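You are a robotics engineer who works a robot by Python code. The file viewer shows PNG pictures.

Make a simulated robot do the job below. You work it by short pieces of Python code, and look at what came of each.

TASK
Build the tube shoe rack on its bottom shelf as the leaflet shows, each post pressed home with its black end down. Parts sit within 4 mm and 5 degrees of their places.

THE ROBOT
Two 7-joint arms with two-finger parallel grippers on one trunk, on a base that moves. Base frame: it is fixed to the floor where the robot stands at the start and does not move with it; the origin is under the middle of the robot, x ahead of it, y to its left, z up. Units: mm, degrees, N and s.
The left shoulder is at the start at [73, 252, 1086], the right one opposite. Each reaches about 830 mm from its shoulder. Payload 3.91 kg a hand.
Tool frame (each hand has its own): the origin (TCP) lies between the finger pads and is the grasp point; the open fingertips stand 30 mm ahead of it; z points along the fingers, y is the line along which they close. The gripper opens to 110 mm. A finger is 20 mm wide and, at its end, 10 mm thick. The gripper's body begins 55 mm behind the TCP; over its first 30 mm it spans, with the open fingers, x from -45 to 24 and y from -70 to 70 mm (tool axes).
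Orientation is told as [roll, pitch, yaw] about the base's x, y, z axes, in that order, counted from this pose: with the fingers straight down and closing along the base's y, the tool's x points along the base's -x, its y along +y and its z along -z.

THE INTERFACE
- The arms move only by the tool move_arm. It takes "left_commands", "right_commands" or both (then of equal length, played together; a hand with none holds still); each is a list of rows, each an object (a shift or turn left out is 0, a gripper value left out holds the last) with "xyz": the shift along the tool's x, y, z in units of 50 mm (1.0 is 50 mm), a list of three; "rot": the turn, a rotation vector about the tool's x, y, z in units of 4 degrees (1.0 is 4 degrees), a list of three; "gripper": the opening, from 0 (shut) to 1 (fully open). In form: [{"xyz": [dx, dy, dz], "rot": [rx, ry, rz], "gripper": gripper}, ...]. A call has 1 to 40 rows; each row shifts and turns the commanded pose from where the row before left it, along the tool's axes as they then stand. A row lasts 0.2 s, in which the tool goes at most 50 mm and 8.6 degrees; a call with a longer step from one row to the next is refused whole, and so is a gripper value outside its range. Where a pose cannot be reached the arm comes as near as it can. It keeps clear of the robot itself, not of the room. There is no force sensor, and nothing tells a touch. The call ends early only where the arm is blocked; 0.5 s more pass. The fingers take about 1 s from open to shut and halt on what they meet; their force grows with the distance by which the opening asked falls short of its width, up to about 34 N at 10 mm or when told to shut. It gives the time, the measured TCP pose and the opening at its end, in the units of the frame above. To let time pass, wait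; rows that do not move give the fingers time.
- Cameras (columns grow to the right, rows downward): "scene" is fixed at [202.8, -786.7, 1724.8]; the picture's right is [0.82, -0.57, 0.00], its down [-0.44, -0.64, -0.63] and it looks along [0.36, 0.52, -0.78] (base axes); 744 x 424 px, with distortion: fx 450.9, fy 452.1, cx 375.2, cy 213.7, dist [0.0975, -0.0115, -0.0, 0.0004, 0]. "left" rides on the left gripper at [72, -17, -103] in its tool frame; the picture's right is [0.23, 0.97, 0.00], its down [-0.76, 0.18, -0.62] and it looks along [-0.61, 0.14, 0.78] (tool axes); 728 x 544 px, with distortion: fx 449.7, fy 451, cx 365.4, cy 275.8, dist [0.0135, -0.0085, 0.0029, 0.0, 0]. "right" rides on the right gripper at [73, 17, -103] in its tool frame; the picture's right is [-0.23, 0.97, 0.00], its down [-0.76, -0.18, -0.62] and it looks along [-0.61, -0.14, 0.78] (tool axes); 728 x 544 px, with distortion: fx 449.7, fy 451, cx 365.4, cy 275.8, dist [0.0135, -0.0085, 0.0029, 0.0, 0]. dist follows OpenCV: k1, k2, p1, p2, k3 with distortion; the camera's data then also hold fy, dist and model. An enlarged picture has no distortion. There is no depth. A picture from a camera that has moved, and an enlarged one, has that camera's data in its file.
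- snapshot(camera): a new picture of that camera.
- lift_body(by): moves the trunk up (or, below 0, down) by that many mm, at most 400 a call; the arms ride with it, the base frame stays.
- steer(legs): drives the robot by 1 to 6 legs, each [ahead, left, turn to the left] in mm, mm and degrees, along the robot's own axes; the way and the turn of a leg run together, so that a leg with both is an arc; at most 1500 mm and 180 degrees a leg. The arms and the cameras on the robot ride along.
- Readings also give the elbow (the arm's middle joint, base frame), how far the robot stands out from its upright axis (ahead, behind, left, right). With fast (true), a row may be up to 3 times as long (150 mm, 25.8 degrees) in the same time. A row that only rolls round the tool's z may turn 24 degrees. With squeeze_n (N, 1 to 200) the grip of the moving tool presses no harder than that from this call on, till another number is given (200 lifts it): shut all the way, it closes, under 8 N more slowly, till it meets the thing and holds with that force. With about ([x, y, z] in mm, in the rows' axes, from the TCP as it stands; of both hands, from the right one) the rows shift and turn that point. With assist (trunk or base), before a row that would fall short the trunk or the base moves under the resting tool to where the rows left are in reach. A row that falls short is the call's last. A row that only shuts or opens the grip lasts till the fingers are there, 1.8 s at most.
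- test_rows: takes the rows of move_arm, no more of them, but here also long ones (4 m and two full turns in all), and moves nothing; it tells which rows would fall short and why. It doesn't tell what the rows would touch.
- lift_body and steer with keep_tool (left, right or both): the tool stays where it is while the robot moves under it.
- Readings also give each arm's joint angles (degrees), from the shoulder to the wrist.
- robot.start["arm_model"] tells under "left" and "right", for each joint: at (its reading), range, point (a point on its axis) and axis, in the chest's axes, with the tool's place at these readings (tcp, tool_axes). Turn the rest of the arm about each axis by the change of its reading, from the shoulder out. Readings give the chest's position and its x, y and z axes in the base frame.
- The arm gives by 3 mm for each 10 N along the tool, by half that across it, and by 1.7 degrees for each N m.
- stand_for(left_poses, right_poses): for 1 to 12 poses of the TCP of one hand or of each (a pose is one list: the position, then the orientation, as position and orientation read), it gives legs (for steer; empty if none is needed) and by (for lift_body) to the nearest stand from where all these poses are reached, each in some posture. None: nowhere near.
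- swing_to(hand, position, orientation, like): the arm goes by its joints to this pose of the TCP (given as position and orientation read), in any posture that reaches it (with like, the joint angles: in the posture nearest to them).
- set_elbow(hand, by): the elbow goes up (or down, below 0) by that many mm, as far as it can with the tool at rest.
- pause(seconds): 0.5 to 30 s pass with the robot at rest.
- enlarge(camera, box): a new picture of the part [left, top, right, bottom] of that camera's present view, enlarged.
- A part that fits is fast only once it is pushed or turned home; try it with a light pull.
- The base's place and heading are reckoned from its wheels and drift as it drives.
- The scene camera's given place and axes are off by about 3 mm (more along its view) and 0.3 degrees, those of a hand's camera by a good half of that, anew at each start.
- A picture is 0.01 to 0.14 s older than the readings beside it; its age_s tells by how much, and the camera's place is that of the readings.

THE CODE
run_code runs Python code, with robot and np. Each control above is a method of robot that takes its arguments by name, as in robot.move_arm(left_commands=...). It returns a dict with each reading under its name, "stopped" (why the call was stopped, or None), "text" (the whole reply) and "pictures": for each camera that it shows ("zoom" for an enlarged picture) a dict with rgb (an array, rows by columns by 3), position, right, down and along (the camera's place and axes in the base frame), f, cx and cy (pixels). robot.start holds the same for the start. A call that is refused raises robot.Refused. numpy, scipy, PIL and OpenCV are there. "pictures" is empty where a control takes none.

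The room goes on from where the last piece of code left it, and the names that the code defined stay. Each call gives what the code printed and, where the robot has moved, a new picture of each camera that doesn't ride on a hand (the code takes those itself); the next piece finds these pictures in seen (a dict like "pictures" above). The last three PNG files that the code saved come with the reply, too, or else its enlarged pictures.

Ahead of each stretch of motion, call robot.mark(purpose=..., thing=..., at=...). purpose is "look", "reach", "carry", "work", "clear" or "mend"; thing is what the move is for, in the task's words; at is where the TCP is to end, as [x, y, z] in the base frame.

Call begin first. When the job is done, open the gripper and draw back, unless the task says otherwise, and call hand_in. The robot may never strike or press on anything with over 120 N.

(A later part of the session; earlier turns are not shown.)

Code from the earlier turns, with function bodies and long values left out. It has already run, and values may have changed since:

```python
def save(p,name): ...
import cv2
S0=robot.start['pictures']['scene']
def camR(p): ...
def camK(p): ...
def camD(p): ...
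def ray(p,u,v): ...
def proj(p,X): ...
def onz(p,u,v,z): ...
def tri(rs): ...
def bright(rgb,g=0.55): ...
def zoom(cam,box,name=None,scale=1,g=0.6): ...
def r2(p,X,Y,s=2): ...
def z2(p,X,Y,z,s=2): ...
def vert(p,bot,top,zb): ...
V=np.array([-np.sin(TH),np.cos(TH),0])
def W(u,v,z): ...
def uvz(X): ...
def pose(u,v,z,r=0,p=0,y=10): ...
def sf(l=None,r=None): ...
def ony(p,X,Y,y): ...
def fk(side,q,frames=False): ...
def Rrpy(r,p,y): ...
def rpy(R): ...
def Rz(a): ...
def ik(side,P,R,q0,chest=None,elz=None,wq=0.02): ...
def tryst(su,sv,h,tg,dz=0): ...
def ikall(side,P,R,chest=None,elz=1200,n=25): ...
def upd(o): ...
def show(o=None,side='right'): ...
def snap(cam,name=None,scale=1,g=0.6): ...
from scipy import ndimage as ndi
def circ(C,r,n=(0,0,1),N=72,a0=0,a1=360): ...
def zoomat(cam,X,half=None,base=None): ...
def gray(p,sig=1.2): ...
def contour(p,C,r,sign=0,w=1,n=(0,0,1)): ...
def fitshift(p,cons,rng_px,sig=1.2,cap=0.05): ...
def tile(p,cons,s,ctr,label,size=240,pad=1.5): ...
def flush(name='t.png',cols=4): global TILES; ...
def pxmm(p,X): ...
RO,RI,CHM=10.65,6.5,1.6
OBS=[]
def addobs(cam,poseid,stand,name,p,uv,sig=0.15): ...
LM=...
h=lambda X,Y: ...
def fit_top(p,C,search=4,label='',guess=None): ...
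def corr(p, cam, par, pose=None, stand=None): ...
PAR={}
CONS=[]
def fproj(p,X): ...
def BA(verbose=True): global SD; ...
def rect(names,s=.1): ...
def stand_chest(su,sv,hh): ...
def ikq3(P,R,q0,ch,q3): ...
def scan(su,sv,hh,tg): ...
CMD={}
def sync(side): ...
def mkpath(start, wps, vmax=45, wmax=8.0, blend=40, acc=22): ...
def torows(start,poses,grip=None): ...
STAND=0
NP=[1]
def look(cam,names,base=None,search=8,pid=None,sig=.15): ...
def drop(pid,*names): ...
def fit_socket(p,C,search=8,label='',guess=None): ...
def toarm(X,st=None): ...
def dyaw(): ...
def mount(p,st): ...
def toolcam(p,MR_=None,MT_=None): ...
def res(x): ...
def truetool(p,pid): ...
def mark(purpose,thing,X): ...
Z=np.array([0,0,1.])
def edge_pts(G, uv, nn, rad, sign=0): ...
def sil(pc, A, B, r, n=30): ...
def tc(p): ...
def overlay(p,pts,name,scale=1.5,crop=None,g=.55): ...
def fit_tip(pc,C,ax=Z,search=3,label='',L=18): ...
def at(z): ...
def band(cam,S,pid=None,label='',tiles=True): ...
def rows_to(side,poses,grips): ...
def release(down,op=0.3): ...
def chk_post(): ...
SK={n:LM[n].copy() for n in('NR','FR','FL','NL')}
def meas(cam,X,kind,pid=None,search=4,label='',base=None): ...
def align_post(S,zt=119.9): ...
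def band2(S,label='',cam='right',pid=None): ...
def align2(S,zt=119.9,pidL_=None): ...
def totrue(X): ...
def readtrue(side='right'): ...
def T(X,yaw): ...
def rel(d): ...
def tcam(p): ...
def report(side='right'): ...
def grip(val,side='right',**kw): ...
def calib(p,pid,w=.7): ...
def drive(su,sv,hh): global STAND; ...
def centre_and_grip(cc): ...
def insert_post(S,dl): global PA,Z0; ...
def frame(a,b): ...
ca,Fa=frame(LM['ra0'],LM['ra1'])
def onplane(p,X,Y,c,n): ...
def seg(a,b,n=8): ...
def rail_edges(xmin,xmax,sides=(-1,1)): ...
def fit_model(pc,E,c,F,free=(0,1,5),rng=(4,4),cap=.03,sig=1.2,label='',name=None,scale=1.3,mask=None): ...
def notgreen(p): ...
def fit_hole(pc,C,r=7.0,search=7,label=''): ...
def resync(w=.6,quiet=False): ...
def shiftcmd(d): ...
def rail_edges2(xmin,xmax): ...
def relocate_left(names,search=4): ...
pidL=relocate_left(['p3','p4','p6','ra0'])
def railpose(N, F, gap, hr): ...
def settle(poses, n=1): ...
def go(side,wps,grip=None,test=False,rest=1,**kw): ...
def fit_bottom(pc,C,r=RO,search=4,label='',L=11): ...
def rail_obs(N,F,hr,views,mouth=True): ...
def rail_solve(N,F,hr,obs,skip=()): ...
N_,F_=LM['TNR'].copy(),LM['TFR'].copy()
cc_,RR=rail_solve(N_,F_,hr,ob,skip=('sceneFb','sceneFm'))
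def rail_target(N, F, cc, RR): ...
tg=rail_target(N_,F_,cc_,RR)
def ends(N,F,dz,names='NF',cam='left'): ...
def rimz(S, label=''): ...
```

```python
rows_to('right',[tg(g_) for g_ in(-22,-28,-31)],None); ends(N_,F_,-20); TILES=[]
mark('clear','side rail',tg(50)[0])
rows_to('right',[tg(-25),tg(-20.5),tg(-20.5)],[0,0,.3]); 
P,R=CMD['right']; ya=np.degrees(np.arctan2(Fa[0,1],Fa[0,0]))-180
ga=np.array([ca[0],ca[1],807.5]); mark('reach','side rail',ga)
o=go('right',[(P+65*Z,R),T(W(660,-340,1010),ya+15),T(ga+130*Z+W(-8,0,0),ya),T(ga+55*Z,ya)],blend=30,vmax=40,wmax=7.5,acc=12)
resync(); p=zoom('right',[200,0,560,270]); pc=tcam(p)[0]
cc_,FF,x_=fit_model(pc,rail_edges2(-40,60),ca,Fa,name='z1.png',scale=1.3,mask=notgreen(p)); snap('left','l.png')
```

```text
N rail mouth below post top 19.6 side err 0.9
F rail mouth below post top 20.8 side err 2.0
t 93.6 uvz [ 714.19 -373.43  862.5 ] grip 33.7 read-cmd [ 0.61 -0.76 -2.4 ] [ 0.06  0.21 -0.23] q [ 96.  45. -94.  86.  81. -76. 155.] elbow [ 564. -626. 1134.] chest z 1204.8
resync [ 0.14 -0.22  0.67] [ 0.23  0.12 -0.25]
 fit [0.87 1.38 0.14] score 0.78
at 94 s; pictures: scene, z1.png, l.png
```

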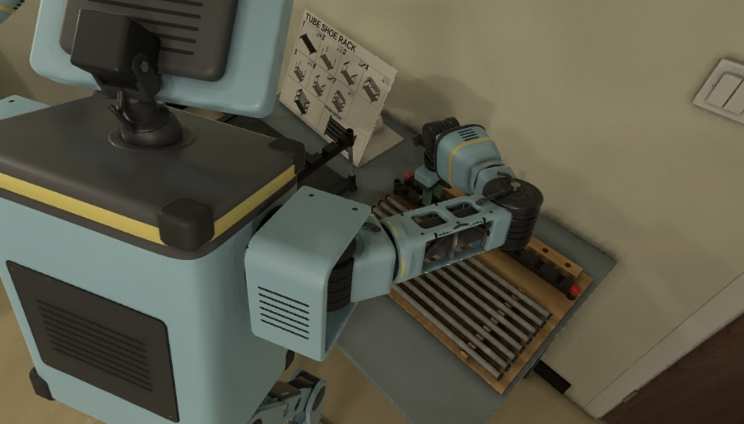

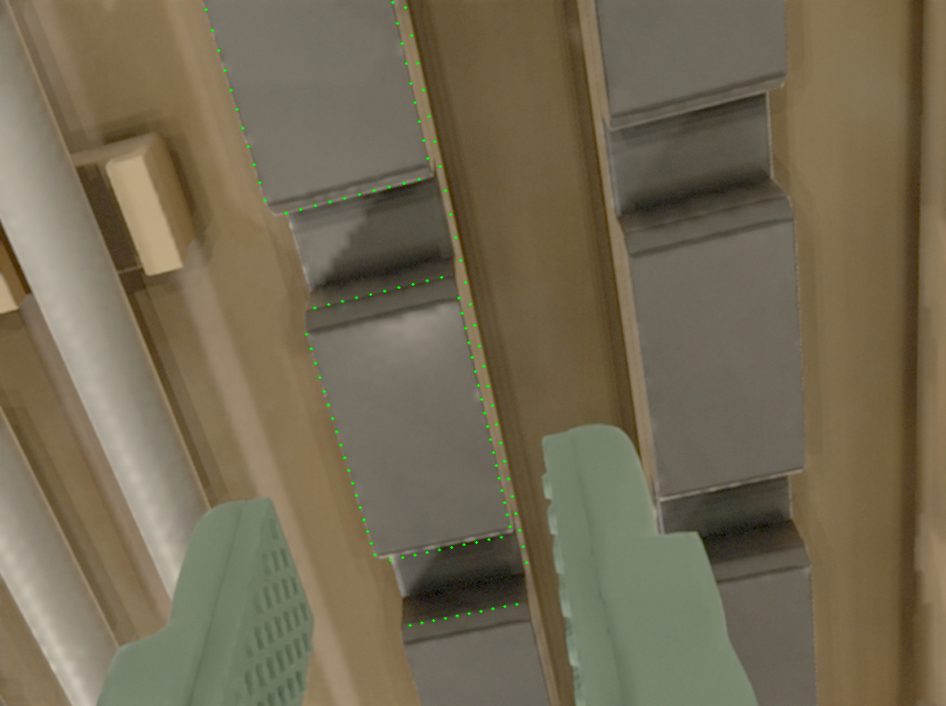

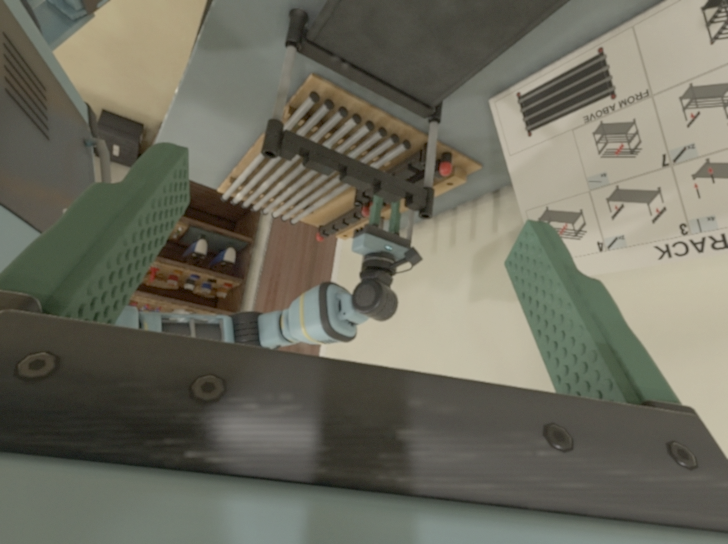

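```python
shiftcmd((ca-cc_)*.8)
o=go('right',[T(ga+30*Z,ya),T(ga,ya)],vmax=18,acc=10,blend=15,rest=0)
resync(); p=zoom('right',[200,0,560,340]); pc=tcam(p)[0]
cc_,FF,x_=fit_model(pc,rail_edges2(-30,75),ca,Fa,mask=notgreen(p)); P,R=CMD['right']; d_=R.T@(cc_-P); print('rail centre in tool',d_)
assert abs(d_[1])<2
grip(0); resync(); p=zoom('right',[200,0,560,340]); pc=tcam(p)[0]
cc_,FF,x_=fit_model(pc,rail_edges2(-30,75),ca,Fa,mask=notgreen(p)); P,R=CMD['right']; hr=R.T@(cc_-P); print('rail centre in tool',hr,R.T@FF[0])
mark('carry','side rail',(SK['NL']+SK['FL'])/2+160*Z)
o=go('right',[(P+80*Z,R),T(W(690,-370,1000),ya+5),T(W(620,-280,1060),ya+35),T(W(470,-50,1055),12)],blend=40,vmax=40,wmax=7.5,acc=14,rest=0)
o=drive(290,-170,22)
R11=snap('right','r.png',1,.5);L11=snap('left','l.png',1.5)
```

```text
t 94.9 uvz [ 714.19 -373.43  807.5 ] grip 33.7 read-cmd [-0.59 -0.76 -2.6 ] [ 0.05  0.31 -0.23] q [ 91.  43. -96.  81.  79. -70. 154.] elbow [ 562. -615. 1110.] chest z 1204.4
resync [-1.04 -0.1   0.76] [ 0.17  0.22 -0.33]
 fit [1.12 1.35 0.05] score 0.64
rail centre in tool [ 1.23 -0.33 -4.22]
t 95.5 uvz [ 713.15 -373.54  808.26] grip 21.6 read-cmd [ 0.51 -0.37 -3.56] [0.06 0.1  0.47] q [ 91.  43. -96.  81.  79. -70. 154.] elbow [ 562. -615. 1110.] chest z 1204.4
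resync [ 0.42 -0.52 -0.93] [0.02 0.09 0.42]
 fit [ 0.64  0.81 -0.17] score 0.48
rail centre in tool [ 1.27 -0.21 -5.15] [1. 0. 0.]
t 100.0 uvz [ 470.  -50. 1055.] grip 21.4 read-cmd [-1.11  2.24 -3.9 ] [-0.12  0.08  0.14] q [114.  -4. -87.  81.  94. -94. 106.] elbow [ 538. -344. 1218.] chest z 1202.7
want [139.72  71.01] 32.463786760480595 got [131.9  72.9  32.7] stopped None
t 103.7 uvz [ 497.04  306.16 1055.  ] grip 21.4 read-cmd [ 0.99  3.58 -4.1 ] [-0.37 -0.18  0.44] q [114.  -4. -87.  81.  94. -94. 106.] elbow [ 563.   12. 1224.] chest z 1201.8
at 104 s; pictures: scene, r.png, l.png
```

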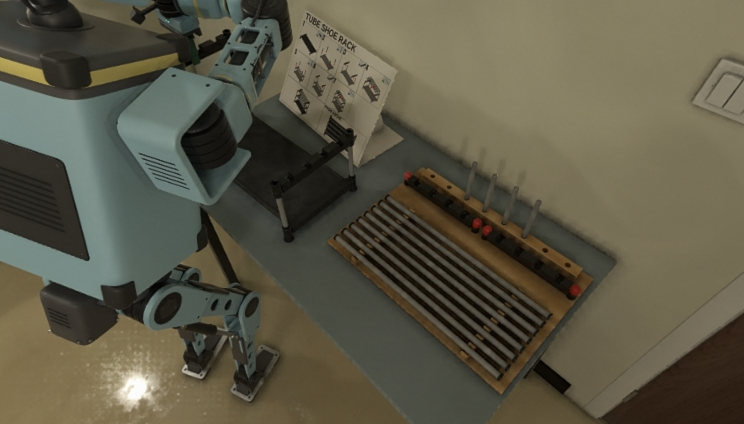

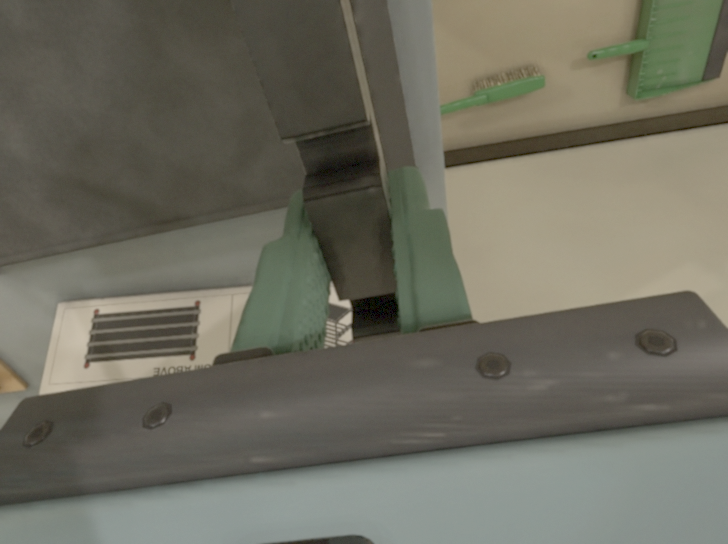

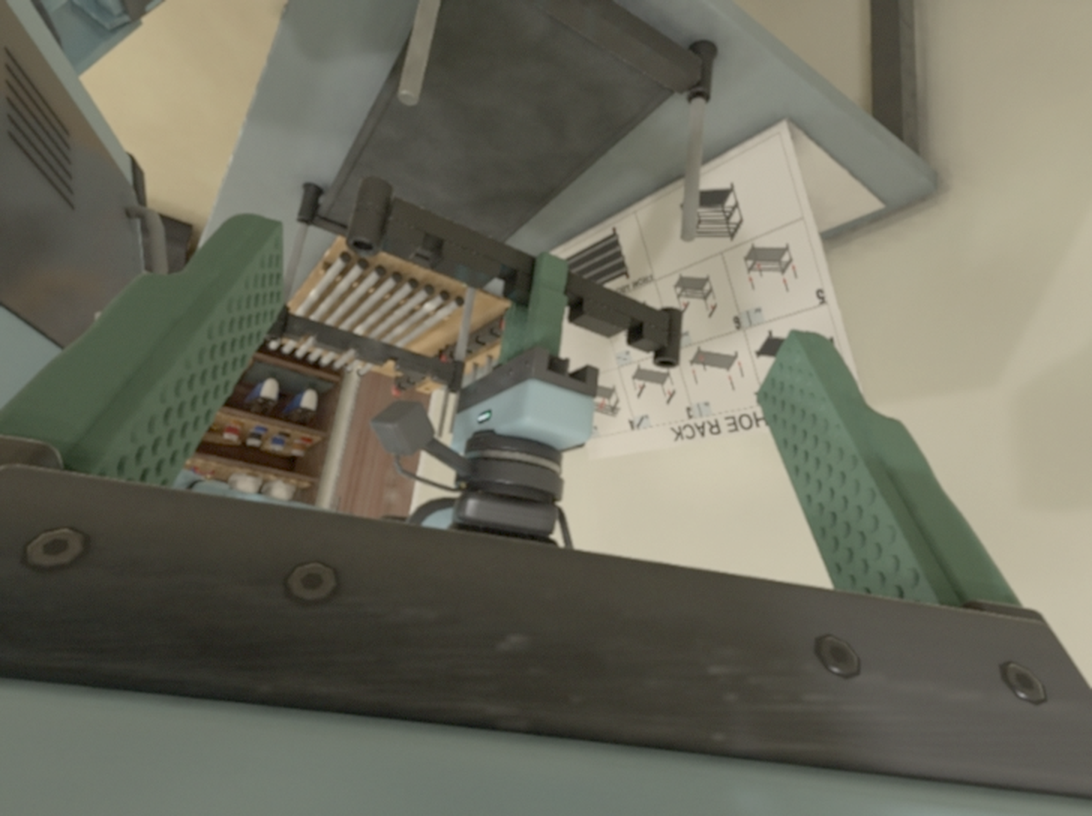

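```python
LOC={'NR':(-120,-235),'FR':(120,-235),'FL':(120,235),'NL':(-120,235)}
def fit_rack(pts):
    A=np.array([LOC[n] for n,_ in pts],float);B=np.array([X[:2] for _,X in pts]); a,b=A.mean(0),B.mean(0); M=(B-b).T@(A-a)
    th=np.arctan2(M[1,0]-M[0,1],M[0,0]+M[1,1]); Q=Rz(np.degrees(th))[:2,:2]; return np.r_[b-Q@a,np.degrees(th)]
RK=fit_rack([('NR',LM['TNR']),('FR',LM['TFR'])]); print(RK,fit_rack(list(SK.items())))
def rk(x,y,z): return np.r_[RK[:2],LM['NR'][2]]+Rz(RK[2])@np.array([x,y,z],float)
def rkp(n,z): return rk(*LOC[n],z)
EP={}
def epoch(tag,feats):
    # feats: name -> (corner, height above the shelf's socket rims)
    EP[tag]=feats
    for n,(cn,z) in feats.items(): LM[n]=rkp(cn,z)
    def f(lm):
        ft=[(n,v) for n,v in EP[tag].items() if n in lm]; r=[(lm[n][2]-lm['NR'][2]-z)/.4 for n,(cn,z) in ft]
        if len(ft)>1:
            q=fit_rack([(cn,lm[n]) for n,(cn,z) in ft]); Q=Rz(q[2])[:2,:2]
            for n,(cn,z) in ft: r+=list((lm[n][:2]-q[:2]-Q@LOC[cn])/.4)
        return r
    CONS.append(f)
def setrack(tag):
    global RK
    ft=[(n,v) for n,v in EP[tag].items() if any(o['name']==n for o in OBS)]; RK=fit_rack([(cn,LM[n]) for n,(cn,z) in ft]); print('rack',RK,[(n,np.round(LM[n]-rkp(*v),1)) for n,v in ft])
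epoch('c',{'UNRc':('NR',164),'UFRc':('FR',164),'TNLc':('NL',140.3),'TFLc':('FL',140.3)})
look('scene',['UNRc','UFRc','TFLc'],None,5); pidL=look('left',['TNLc','TFLc','p3','p4'],None,10); flush()
```

```text
[490.26 170.76  12.04] [489.55 171.33  11.98]
at 104 s; pictures: t.png
```

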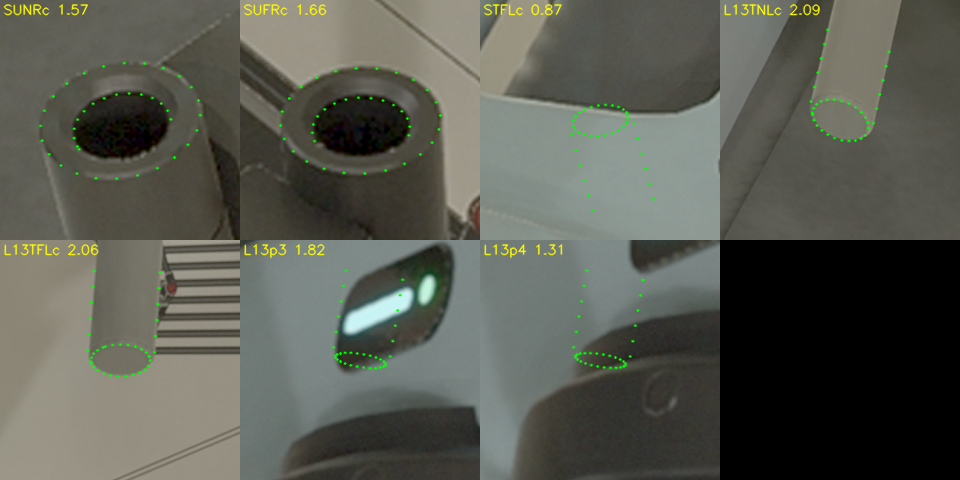

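```python
drop(pidL,'p3','p4'); drop('S','TFLc'); BA(); setrack('c'); resync()
N_,F_=LM['TNLc'].copy(),LM['TFLc'].copy(); print(np.linalg.norm(N_-F_))
def rail_obs(N,F,hr,views,mouth=True):
    P,R=CMD['right']; c=P+R@hr; out=[]
    for cam,end in views:
        Tp=N if end=='N' else F; sg=1 if end=='N' else -1; top=c+R@[120*sg,0,0]; pid=pidL if cam=='left' else None
        base=snap(cam); bc=corr(base,cam,PAR,pid,STAND)
        pc=corr(zoomat(cam,Tp-5*Z,base=bc),cam,PAR,pid,STAND)
        ut=fit_top(pc,Tp,3,cam+end+' post'); o_,d_=ray(pc,*ut); e_=Tp-o_; sh=e_-d_*(e_@d_); print(cam,end,'post off',np.round(sh,1))
        pc=corr(zoomat(cam,top-22*Z,base=bc),cam,PAR,pid,STAND); pc['position']=pc['position']+sh
        ub,q=fit_bottom(pc,top-44*Z,label=cam+end+' low'); out.append((pc,ub,np.array([120*sg,0,44.]),.25,cam+end+'b'))
        if mouth: out.append((pc,fit_socket(pc,top,4,cam+end+' up'),np.array([120*sg,0,0.]),.25,cam+end+'m'))
    return out
hv=railpose(N_,F_,18,hr)
o=go('right',[(hv[0]+22*Z,hv[1]),hv],vmax=15,acc=8,blend=15); resync()
ob=rail_obs(N_,F_,hr,[('left','N'),('left','F')]); flush(cols=3); cc_,RR=rail_solve(N_,F_,hr,ob)
```

```text
chi2 93.8 dof 175 bad [('S', 'p3', array([ 0.11, -0.52])), ('R7', 'p8', array([ 0.31, -0.22]))]
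('cam', 'scene') [-0.13  0.13  0.29  2.76  0.68 -0.16] [0.04 0.05 0.05 1.2  1.18 0.85]
('cam', 'left') [-0.08  0.04  0.09  1.   -2.24  0.33] [0.04 0.05 0.05 0.7  0.85 0.63]
('cam', 'right') [ 0.04 -0.02  0.03  1.12  0.79 -1.82] [0.08 0.07 0.06 0.77 0.85 0.79]
('stand', 1) [-1.71 -0.24 -0.4 ] [0.67 0.74 0.07]
('stand', 2) [-0.09  0.73 -0.36] [0.66 0.84 0.07]
('stand', 3) [ 2.22 -0.85 -0.24] [2.13 2.09 0.25]
rack [489.04 169.41  12.32] [('UNRc', array([0., 0., 0.])), ('UFRc', array([-0., -0., -0.])), ('TNLc', array([0.1, 0. , 0. ])), ('TFLc', array([-0.1, -0. , -0.1]))]
resync [ 4.3   1.27 -1.82] [-0.34 -0.17  0.54]
239.8163019109516
t 105.1 uvz [ 503.34  316.11 1006.97] grip 21.4 read-cmd [-2.31  0.99 -1.77] [-0.37 -0.18  0.05] q [110.  -6. -90.  79.  90. -90. 105.] elbow [ 558.   18. 1197.] chest z 1201.9
resync [-1.49  0.29  0.81] [-0.29 -0.17  0.03]
left N post off [-0.1 -0.2  0.2]
left F post off [-0.2 -0.3  0.1]
rail vs expected [-1.27 -0.24 -1.11 -0.06 -0.04 -0.31] sd [0.31 0.53 0.42 0.22 0.13 0.17] res [ 0.6 -0.  -0.7  0.4  0.4  0.2 -0.1 -0.3]
near end - post [-2.83  0.69 17.46] far end - post [-2.6  -0.5  17.95]
at 105 s; pictures: scene, t.png
```

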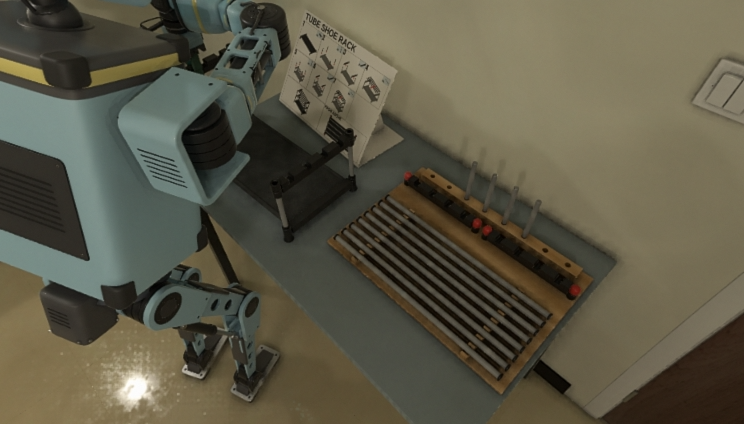

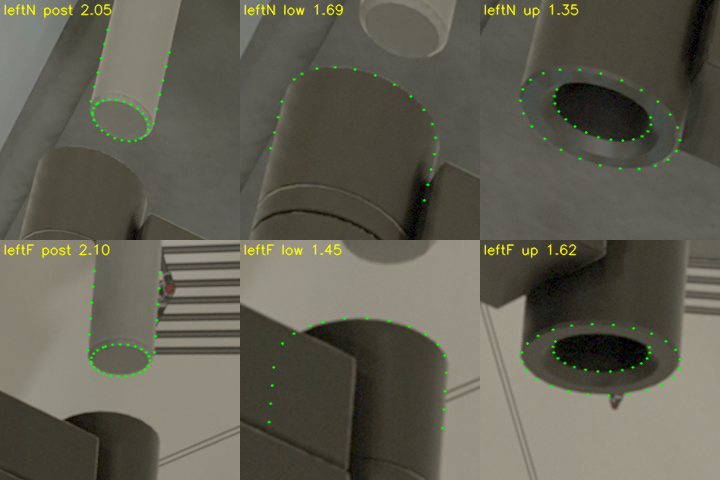

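```python
def ends(N,F,dz,names='NF',cam='left'):
    out=[]
    for e_,Tp in(('N',N),('F',F)):
        if e_ not in names: continue
        pid=pidL if cam=='left' else None
        base=snap(cam); p=zoomat(cam,Tp+(dz+5)*Z,base=corr(base,cam,PAR,pid,STAND)); pc=corr(p,cam,PAR,pid,STAND)
        ub,q=fit_bottom(pc,Tp+dz*Z,search=9,label=e_); o_,d_=ray(pc,*ub); X,er=tri([(o_,d_),(Tp,Z)]); print(e_,'rail mouth below post top',round(Tp[2]-X[2],1),'side err',round(2*er[0],1)); out.append(Tp[2]-X[2])
    return out
def seat_rail(N,F,cc,RR):
    global tg
    tg=rail_target(N,F,cc,RR); mark('work','side rail',tg(-20)[0])
    rows_to('right',[tg(g_) for g_ in(12,7,3,-1,-5,-8,-8)],None); report(); e_=ends(N,F,-8)
    if min(e_)<4: print('NOT ENTERED'); return False
    rows_to('right',[tg(g_) for g_ in(-15,-21,-26,-29)],None); report(); e_=ends(N,F,-20); return min(e_)>18
print(seat_rail(N_,F_,cc_,RR)); flush()
```

```text
t 106.7 uvz [504.63 316.14 982.07] grip 21.4 read-cmd [ 0.72 -0.99 -3.07] [-0.05  0.37 -0.06] q [107.  -5. -91.  78.  88. -88. 104.] elbow [ 562.   15. 1180.] chest z 1201.8
N rail mouth below post top 6.6 side err 0.9
F rail mouth below post top 8.5 side err 0.2
t 107.6 uvz [504.63 316.14 961.07] grip 21.4 read-cmd [-0.08  0.02  5.63] [0.21 0.12 0.04] q [107.  -6. -93.  78.  88. -86. 104.] elbow [ 563.   14. 1177.] chest z 1202.2
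N rail mouth below post top 17.3 side err 2.1
F rail mouth below post top 17.5 side err 1.1
False
at 108 s; pictures: scene, t.png
```

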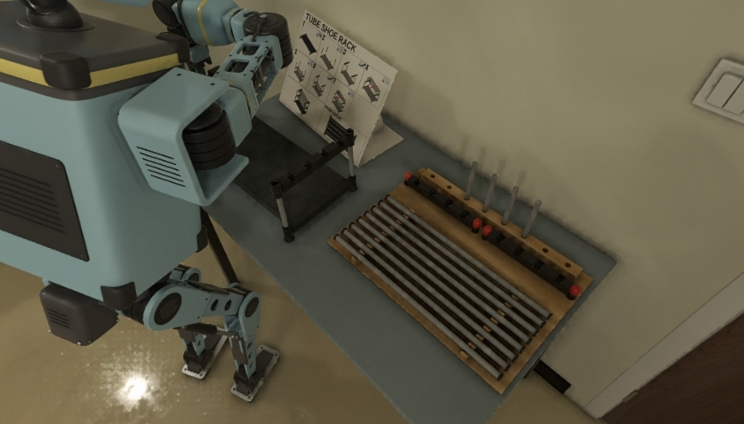

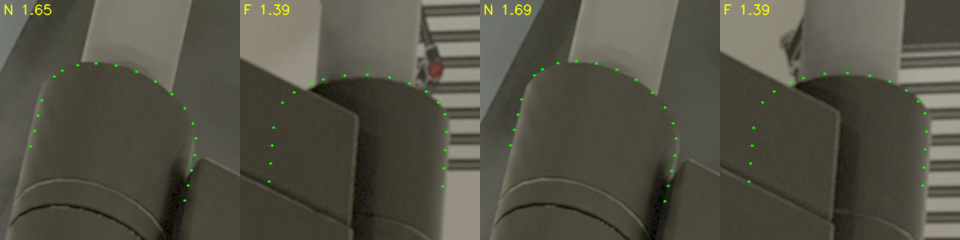

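```python
tgB=[('t0',(480,-507,807),90),('t3',(561,-507,807),90),('t7',(669,-507,807),90),('tpf',(594,83,985),92),('tpn',(432,78,985),92),('mid',(540,-200,1040),90),('tpf2',(594,83,1190),92),('tpn2',(432,78,1190),92),('mid2',(560,-200,1200),90)]
scan(150,-290,15,tgB); scan(170,-300,22,tgB)
e1=corr(zoom('scene',[326,185,450,255],'z1.png',2,.5),'scene',PAR); e2=corr(zoom('scene',[460,310,584,380],'z2.png',2,.5),'scene',PAR)
```

```text
stand 150 -290 15 centre [ 38.39 -59.02   0.  ]
t0 NONE [ 310.62 -547.01  807.  ]
t3      rf [ 389. -568.] q3 -145.0 -40.0 elz 1194 1109 mid [ 76.  80. -85.  87.  85. -61. -67.] [ 303. -584. 1147.]
t7      rf [ 493. -596.] q3 -145.0 -40.0 elz 1178 1055 mid [ 84.  62. -85.  55.  90. -68. -82.] [ 383. -516. 1113.]
tpf     rf [573.  -7.] q3 -145.0 -55.0 elz 1306 1094 mid [ 114.    4. -100.   62.   98.  -83.  -20.] [ 471. -198. 1208.]
tpn     rf [416.  30.] q3 -145.0 -70.0 elz 1400 1082 mid [ 117.    9. -100.   98.   95.  -80.   12.] [ 476. -223. 1225.]
mid     rf [ 448. -266.] q3 -145.0 -55.0 elz 1368 1121 mid [ 124.   55. -100.  113.   97.  -88.  -18.] [ 419. -484. 1237.]
tpf2    rf [573.  -7.] q3 -145.0 -70.0 elz 1382 1267 mid [ 134.   -1. -100.   48.  115.  -98.  -28.] [ 436. -176. 1322.]
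tpn2    rf [416.  30.] q3 -115.0 -70.0 elz 1429 1265 mid [133.   8. -85.  89. 113. -98.   7.] [ 450. -225. 1325.]
mid2    rf [ 467. -271.] q3 -130.0 -85.0 elz 1392 1283 mid [ 143.   49. -100.   98.  113. -101.  -25.] [ 409. -460. 1318.]
stand 170 -300 22 centre [ 31.07 -84.34   0.  ]
t0 NONE [ 257.91 -560.05  807.  ]
t3 NONE [ 333.01 -590.4   807.  ]
t7      rf [ 433. -631.] q3 -145.0 -40.0 elz 1187 1077 mid [ 80.  72. -85.  64.  92. -64. -77.] [ 392. -542. 1128.]
tpf     rf [585. -56.] q3 -145.0 -55.0 elz 1310 1093 mid [ 114.   11. -100.   65.   97.  -83.  -16.] [ 490. -206. 1208.]
tpn     rf [433.   0.] q3 -145.0 -70.0 elz 1396 1088 mid [ 117.   13. -100.   99.   95.  -81.   15.] [ 493. -221. 1223.]
mid     rf [ 429. -298.] q3 -145.0 -55.0 elz 1349 1131 mid [ 124.   62. -100.  117.   97.  -89.  -13.] [ 441. -492. 1231.]
tpf2    rf [585. -56.] q3 -145.0 -70.0 elz 1389 1263 mid [ 134.    6. -100.   52.  113.  -99.  -24.] [ 457. -187. 1322.]
tpn2    rf [433.   0.] q3 -130.0 -70.0 elz 1459 1262 mid [ 144.   12. -100.   90.  123.  -88.    5.] [ 443. -230. 1373.]
mid2    rf [ 447. -305.] q3 -130.0 -85.0 elz 1376 1277 mid [ 144.   55. -100.  102.  113. -103.  -20.] [ 434. -470. 1308.]
at 108 s; pictures: z1.png, z2.png
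```

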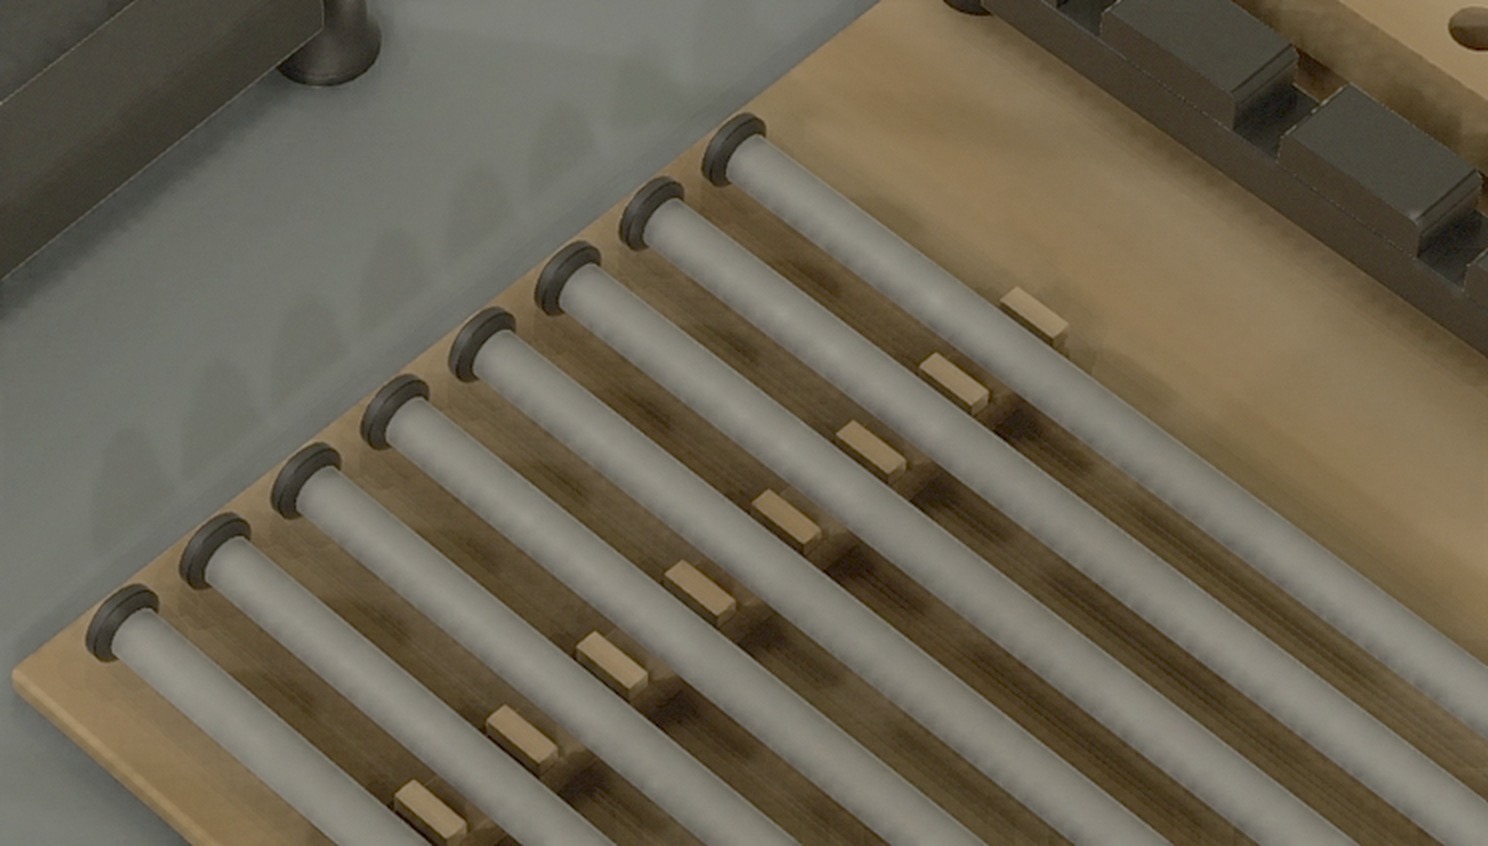

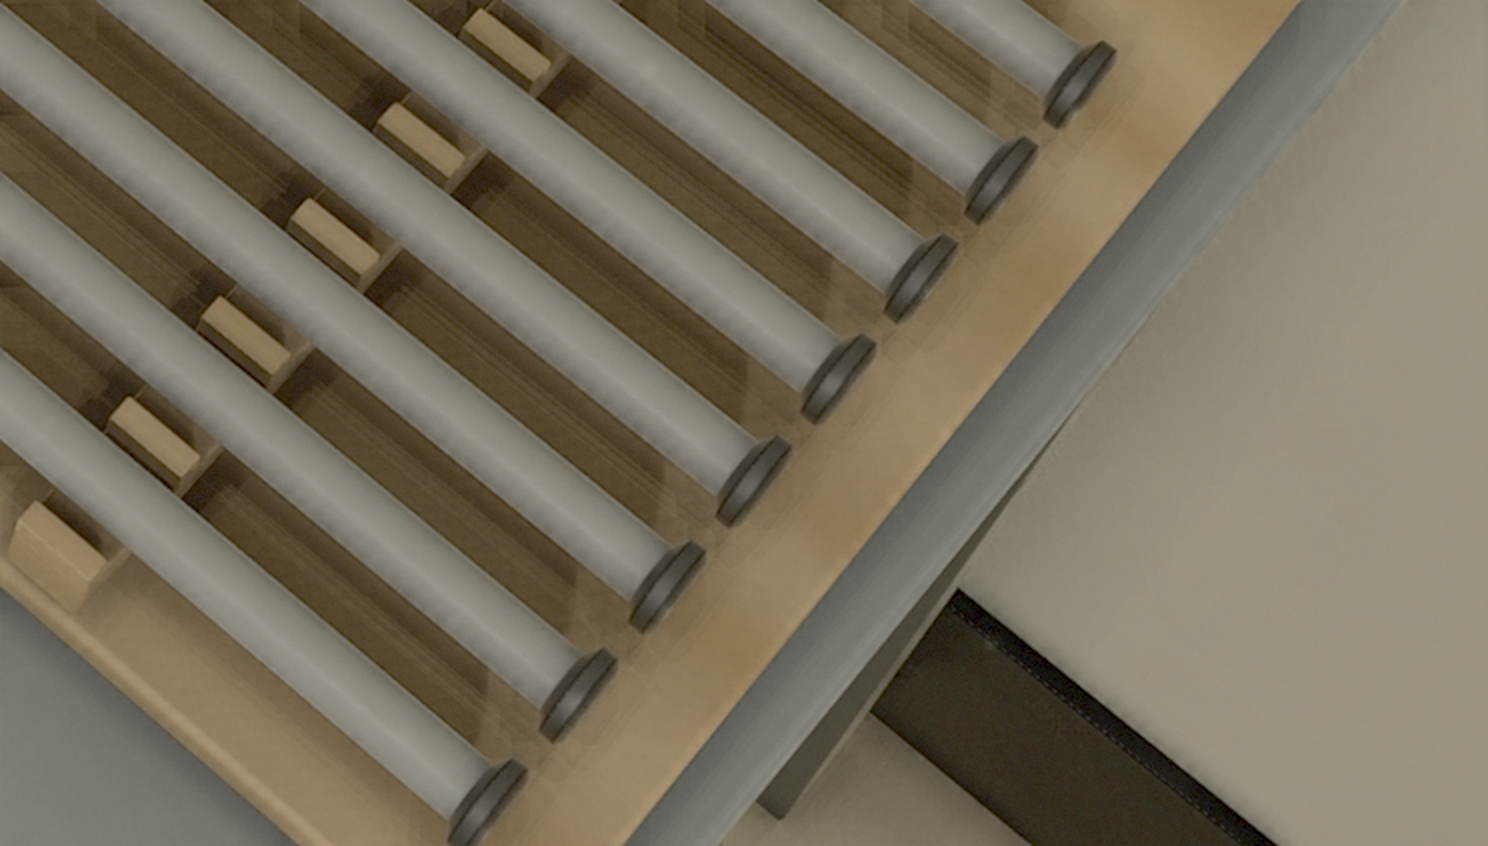

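```python
RT=6.25;RF=8.8;ZTUBE=786.6
def fit_flange(pc,C,ax,search=3,label=''):
    # C: where the cone starts on the tube's axis; ax: outward
    C=np.array(C,float); w=pc['position']-C; w-=ax*(w@ax); w/=np.linalg.norm(w)
    cons=[(uv,nn,0,.5) for uv,nn in sil(pc,C-22*ax,C-3*ax,RT,16)]
    m=circ(C,RT,ax)[1]@w>.2
    def arc(Cc,r,mm):
        P,_=circ(Cc,r,ax); uv=proj(pc,P); t=np.roll(uv,-1,0)-np.roll(uv,1,0); nn=np.c_[t[:,1],-t[:,0]];nn/=np.linalg.norm(nn,axis=1)[:,None]; return uv[mm],nn[mm]
    cons.append((*arc(C,RT,m),0,1.))
    cons+=[(uv,nn,0,.15) for uv,nn in sil(pc,C+2.7*ax,C+4.3*ax,RF,4)]
    c0=proj(pc,C)[0]; s,q=fitshift(pc,cons,search*pxmm(pc,C),cap=.04); tile(pc,cons,s,c0+s,f'{label} {q:.2f}',pad=1.0,size=160); return c0+s
TU=[]
for i in range(8):
    A=W(479.9+27*i,-260.3,ZTUBE);B=W(479.9+27*i,-753.5,ZTUBE)
    A=onz(e1,*fit_flange(e1,A,V,label=f'{i}L'),ZTUBE); B=onz(e2,*fit_flange(e2,B,-V,label=f'{i}R'),ZTUBE); TU.append((A,B)); print(i,uvz(A),uvz(B),np.linalg.norm(A-B).round(1))
flush(cols=8)
mark('clear','side rail',tg(50)[0])
rows_to('right',[tg(-24),tg(-20.5),tg(-20.5)],[0,0,.3])
P,R=CMD['right']; mark('reach','tube',(TU[0][0]+TU[0][1])/2+20*Z)
o=go('right',[(P+75*Z,R),T(W(600,100,1055),50),T(W(700,-240,1045),119)],grip=[.3]*6+[.165]*34,blend=40,rest=0)
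pidL=look('left',['p3','p4'],None,6); TILES=[]
ends(N_,F_,-20); rimz(F_-140.3*Z,'FL shelf socket'); TILES=[]
```

```text
0 [ 479.67 -262.63  786.6 ] [ 477.84 -755.71  786.6 ] 493.1
1 [ 506.62 -262.59  786.6 ] [ 505.02 -756.14  786.6 ] 493.5
2 [ 533.62 -262.59  786.6 ] [ 532.04 -756.35  786.6 ] 493.8
3 [ 560.61 -262.42  786.6 ] [ 558.97 -756.25  786.6 ] 493.8
4 [ 587.62 -262.84  786.6 ] [ 586.07 -756.42  786.6 ] 493.6
5 [ 614.62 -262.5   786.6 ] [ 612.98 -756.49  786.6 ] 494.0
6 [ 641.57 -262.49  786.6 ] [ 640.17 -756.25  786.6 ] 493.8
7 [ 668.7  -261.48  786.6 ] [ 667.11 -756.5   786.6 ] 495.0
t 112.7 uvz [ 700. -240. 1045.] grip 18.3 read-cmd [ 2.53  0.16 -3.  ] [ 0.19 -0.35  0.26] q [104.  83. -77. 108.  91. -96. -62.] elbow [ 472. -445. 1198.] chest z 1205.3
N rail mouth below post top 17.8 side err 1.5
F rail mouth below post top 18.3 side err 0.6
FL shelf socket socket height 3.3 side 1.2 q 1.62
at 113 s; pictures: scene, t.png
```

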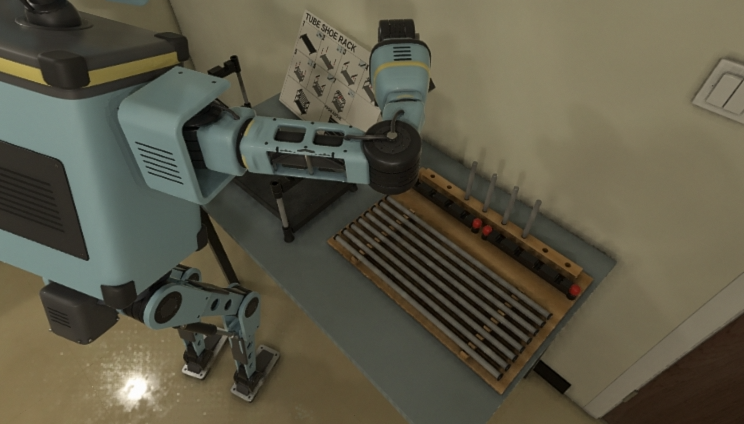

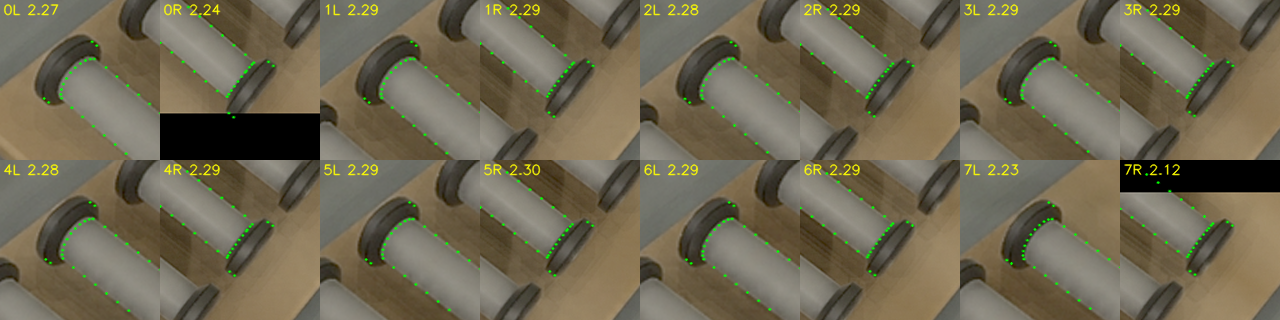

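```python
drop(pidL)
print([np.round(uvz(z2(e2,u,v,ZTUBE)),1) for u,v in[(578,695),(838,379),(1080,84)]],[np.round(uvz(z2(e1,u,v,ZTUBE)),1) for u,v in[(215,550),(482,344),(734,150)]])
epoch('d',{'UNRd':('NR',164),'UFRd':('FR',164),'UFLd':('FL',164),'UNLd':('NL',164)})
look('scene',['UFLd'],None,5); pidL=look('left',['UNLd','UFLd'],None,6)
o=drive(135,-300,3)
R12=snap('right','r.png',1);L12=snap('left','l.png',1); flush()
```

```text
[array([ 505. , -759.2,  786.6]), array([ 586. , -759.5,  786.6]), array([ 667.2, -759.6,  786.6])] [array([ 506.8, -258.2,  786.6]), array([ 587.7, -258.5,  786.6]), array([ 668.6, -258.8,  786.6])]
want [ 79.15 -36.36] 13.337173286086228 got [ 79.4 -36.1  12.9] stopped None
t 114.5 uvz [ 498.68 -508.8  1045.  ] grip 18.3 read-cmd [ 1.55  1.03 -3.7 ] [ 0.06 -0.39  0.16] q [104.  83. -77. 108.  91. -96. -61.] elbow [ 216. -622. 1199.] chest z 1205.1
at 115 s; pictures: scene, r.png, l.png, t.png
```

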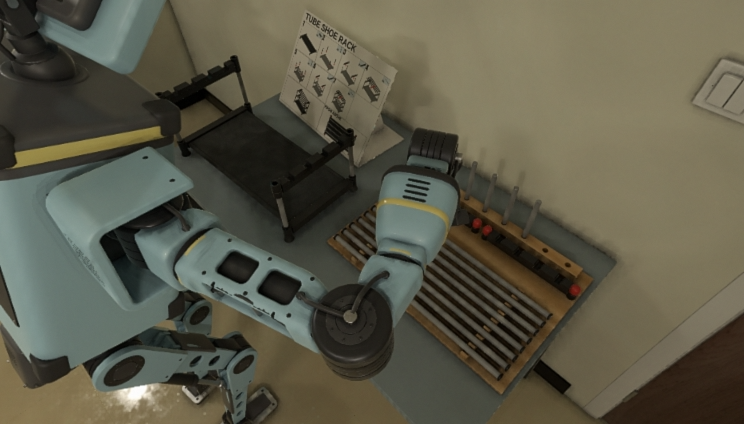

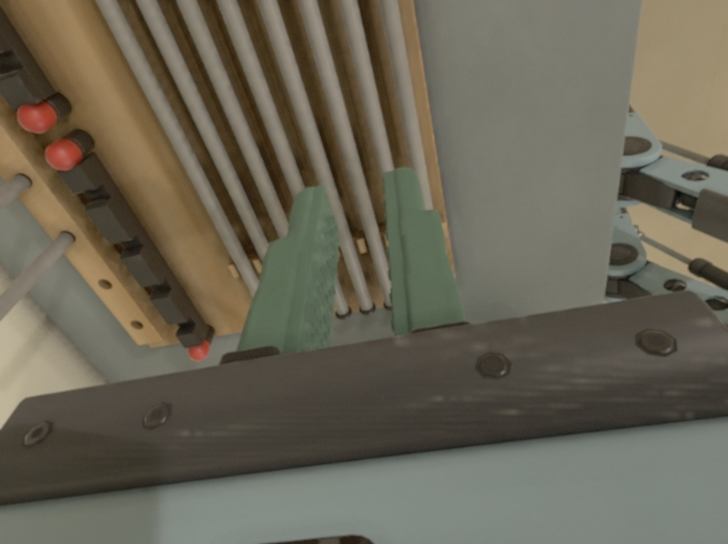

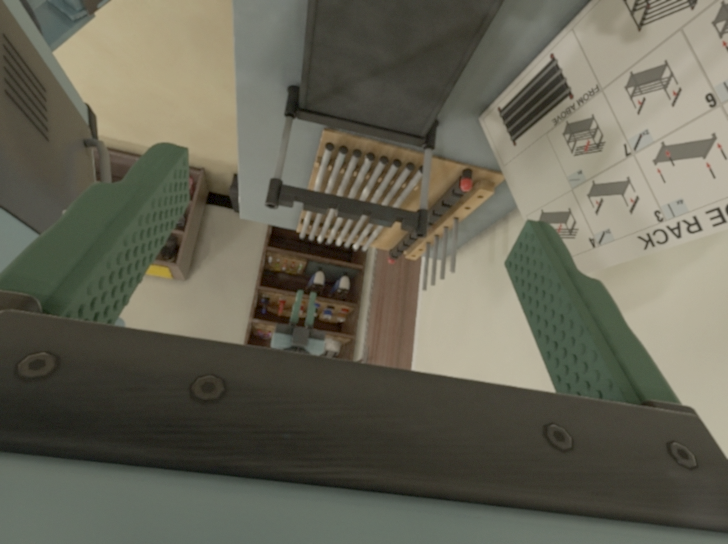

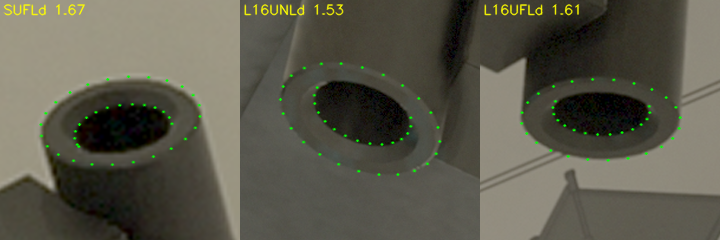

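```python
look('scene',['UNRd','UFRd','UNLd'],None,5); pidL=look('left',['UNRd','UFRd','p3','p6'],L12,10); BA(False)
NP[0]+=1; pidR=f'R{NP[0]}'
for i in(1,2):
    n=f'tl{i}'; LM[n]=TU[i][0].copy(); addobs('scene','S',0,n,{**e1,**{k:S0[k] for k in('position','right','down','along')}},proj(e1,TU[i][0])[0],.2)
    p=zoomat('right',LM[n],base=corr(R12,'right',PAR,None,STAND)); pc=corr(p,'right',PAR,None,STAND); addobs('right',pidR,STAND,n,p,fit_flange(pc,LM[n],V,5,n),.25); TILES[-1]=cv2.resize(TILES[-1],(240,240))
for i in(1,2):
    n=f'h{i}'; LM[n]=LM[f'p{i}']-133*Z
    p=zoomat('right',LM[n],base=corr(R12,'right',PAR,None,STAND)); pc=corr(p,'right',PAR,None,STAND); addobs('right',pidR,STAND,n,p,fit_hole(pc,LM[n],label=n),.2)
    p=zoomat('left',LM[n],base=corr(L12,'left',PAR,pidL,STAND)); pc=corr(p,'left',PAR,pidL,STAND); addobs('left',pidL,STAND,n,p,fit_hole(pc,LM[n],label=n,search=4),.3)
CONS.append(lambda lm:np.r_[(lm['h1']-lm['p1'])[:2]/.3,(lm['h2']-lm['p2'])[:2]/.3,(lm['h1'][2]-lm['h2'][2])/.1])
flush(cols=7)
```

```text
at 115 s; pictures: t.png
```

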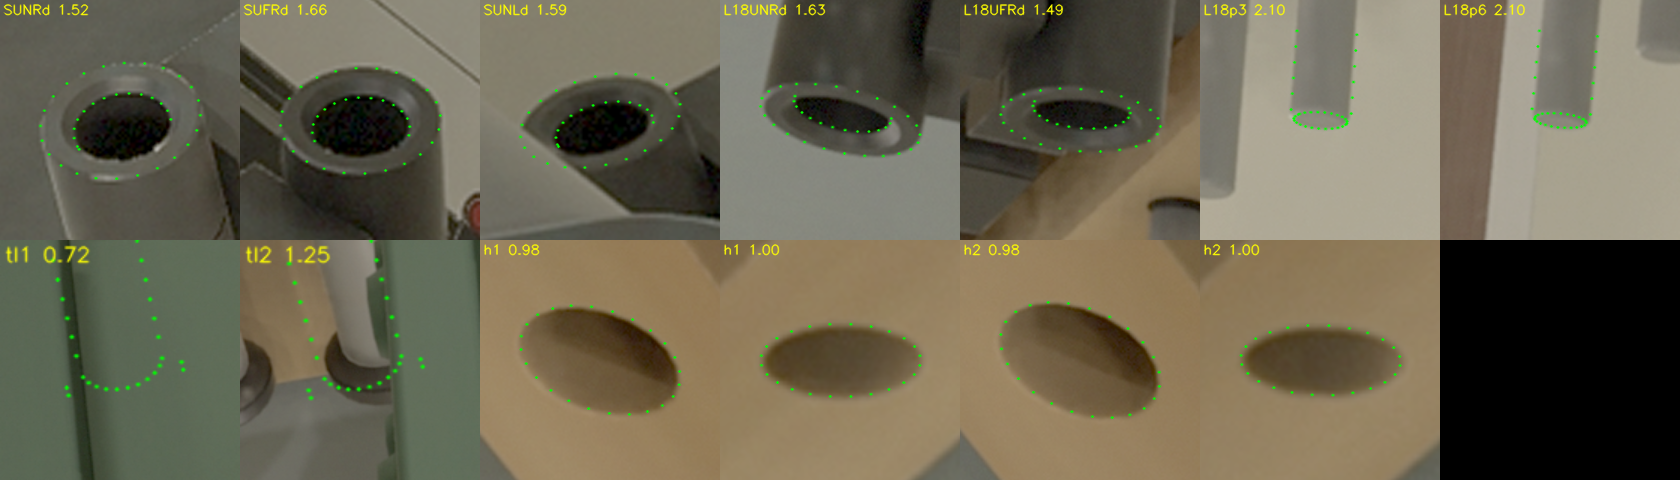

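```python
drop(pidR,'tl1','tl2'); drop('S','tl1','tl2')
E1raw={**e1,**{k:S0[k] for k in('position','right','down','along')}}
for i in(3,4):
    n=f'tl{i}'; LM[n]=TU[i][0].copy(); addobs('scene','S',0,n,E1raw,proj(e1,TU[i][0])[0],.2)
    p=zoomat('right',LM[n],base=corr(R12,'right',PAR,None,STAND)); pc=corr(p,'right',PAR,None,STAND); addobs('right',pidR,STAND,n,p,fit_flange(pc,LM[n],V,5,n),.3)
flush(); BA(); setrack('d'); calib(R12,pidR); print(LM['tl3']-TU[3][0],LM['tl4']-TU[4][0],PAR[('pose',pidR)],LM['NR'][2])
TAX=np.mean([(A-B)/np.linalg.norm(A-B) for A,B in TU],0); TAX/=np.linalg.norm(TAX); TYAW=np.degrees(np.arctan2(TAX[1],TAX[0])); print(TYAW)
TC=[(A+B)/2+0.4*V for A,B in TU]; TC[7]=TC[6]+TC[6]-TC[5]; TC[0]=TC[1]+TC[1]-TC[2]
def tube_y(C,x0,x1,name=None):
    # sideways offset of the tube at C, from its silhouettes, along the tool's y
    p=zoom('right',[230,0,500,340]); pc=tcam(p)[0]; P,R=CMD['right']; G=gray(pc,1.2); mk=notgreen(p); gy,gx=np.gradient(G)
    def sc(d):
        tot=0
        for uv,nn in sil(pc,C+d*R[:,1]+x0*R[:,0],C+d*R[:,1]+x1*R[:,0],RT,40):
            q=uv.T[::-1]; g=-(ndi.map_coordinates(gx,q,order=1)*nn[:,0]+ndi.map_coordinates(gy,q,order=1)*nn[:,1])*ndi.map_coordinates(mk,q,order=0); tot+=np.mean(np.tanh(g/.05))
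        return tot
    ds=np.arange(-7,7,.05); ss=[sc(d) for d in ds]; d=ds[np.argmax(ss)]
    if name: overlay(pc,[s_[0] for s_ in sil(pc,C+d*R[:,1]+x0*R[:,0],C+d*R[:,1]+x1*R[:,0],RT,25)],name,1)
    print('tube off',round(d,2),'score',round(max(ss),2),'centre in tool',R.T@(C+d*R[:,1]-P)); return C+d*R[:,1]
g=TC[0]+20*Z
o=go('right',[T(g+90*Z,TYAW),T(g+32*Z,TYAW)],vmax=35,acc=11,blend=30); resync()
Cc=tube_y(TC[0],-5,55,'z1.png')
```

```text
chi2 107.7 dof 228 bad [('S', 'p3', array([ 0.17, -0.59]))]
('cam', 'scene') [-0.14  0.12  0.3   2.38  0.54 -0.29] [0.04 0.05 0.05 1.15 1.09 0.81]
('cam', 'left') [-0.07  0.03  0.1   1.22 -2.37 -0.12] [0.04 0.04 0.04 0.64 0.81 0.57]
('cam', 'right') [ 0.04 -0.04 -0.01  1.7   0.54 -2.09] [0.08 0.06 0.05 0.66 0.78 0.76]
('stand', 1) [-1.75 -0.51 -0.4 ] [0.65 0.72 0.07]
('stand', 2) [-0.24  0.43 -0.36] [0.65 0.81 0.07]
('stand', 3) [ 0.7  -0.55 -0.33] [1.65 1.43 0.17]
('stand', 4) [ 1.02 -2.49 -0.12] [0.87 1.09 0.09]
rack [489.44 168.97  12.17] [('UNRd', array([ 0. , -0. ,  0.1])), ('UFRd', array([-0.2, -0.1,  0.2])), ('UFLd', array([-0.1,  0.4,  0.2])), ('UNLd', array([ 0.3, -0.3,  0. ]))]
calib shift [ 1.72 -0.39 -0.03] [-0.02 -0.38  0.22]
[-1.08 -0.8   1.71] [-1.53 -1.44  2.64] [ 0.01 -0.01 -0.04  0.03 -0.13 -0.18] 810.0732010273848
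99.91400446174995
t 116.6 uvz [ 478.82 -508.86  838.6 ] grip 18.3 read-cmd [-0.38 -1.37 -3.3 ] [-0.1  -0.02  0.06] q [ 81.  80. -88. 104.  78. -66. -60.] elbow [ 226. -617. 1158.] chest z 1205.1
resync [ 0.56 -0.64 -0.45] [-0.05 -0.15 -0.08]
tube off -1.2 score 1.84 centre in tool [-0.68 -0.56 51.55]
at 117 s; pictures: scene, t.png, z1.png
```

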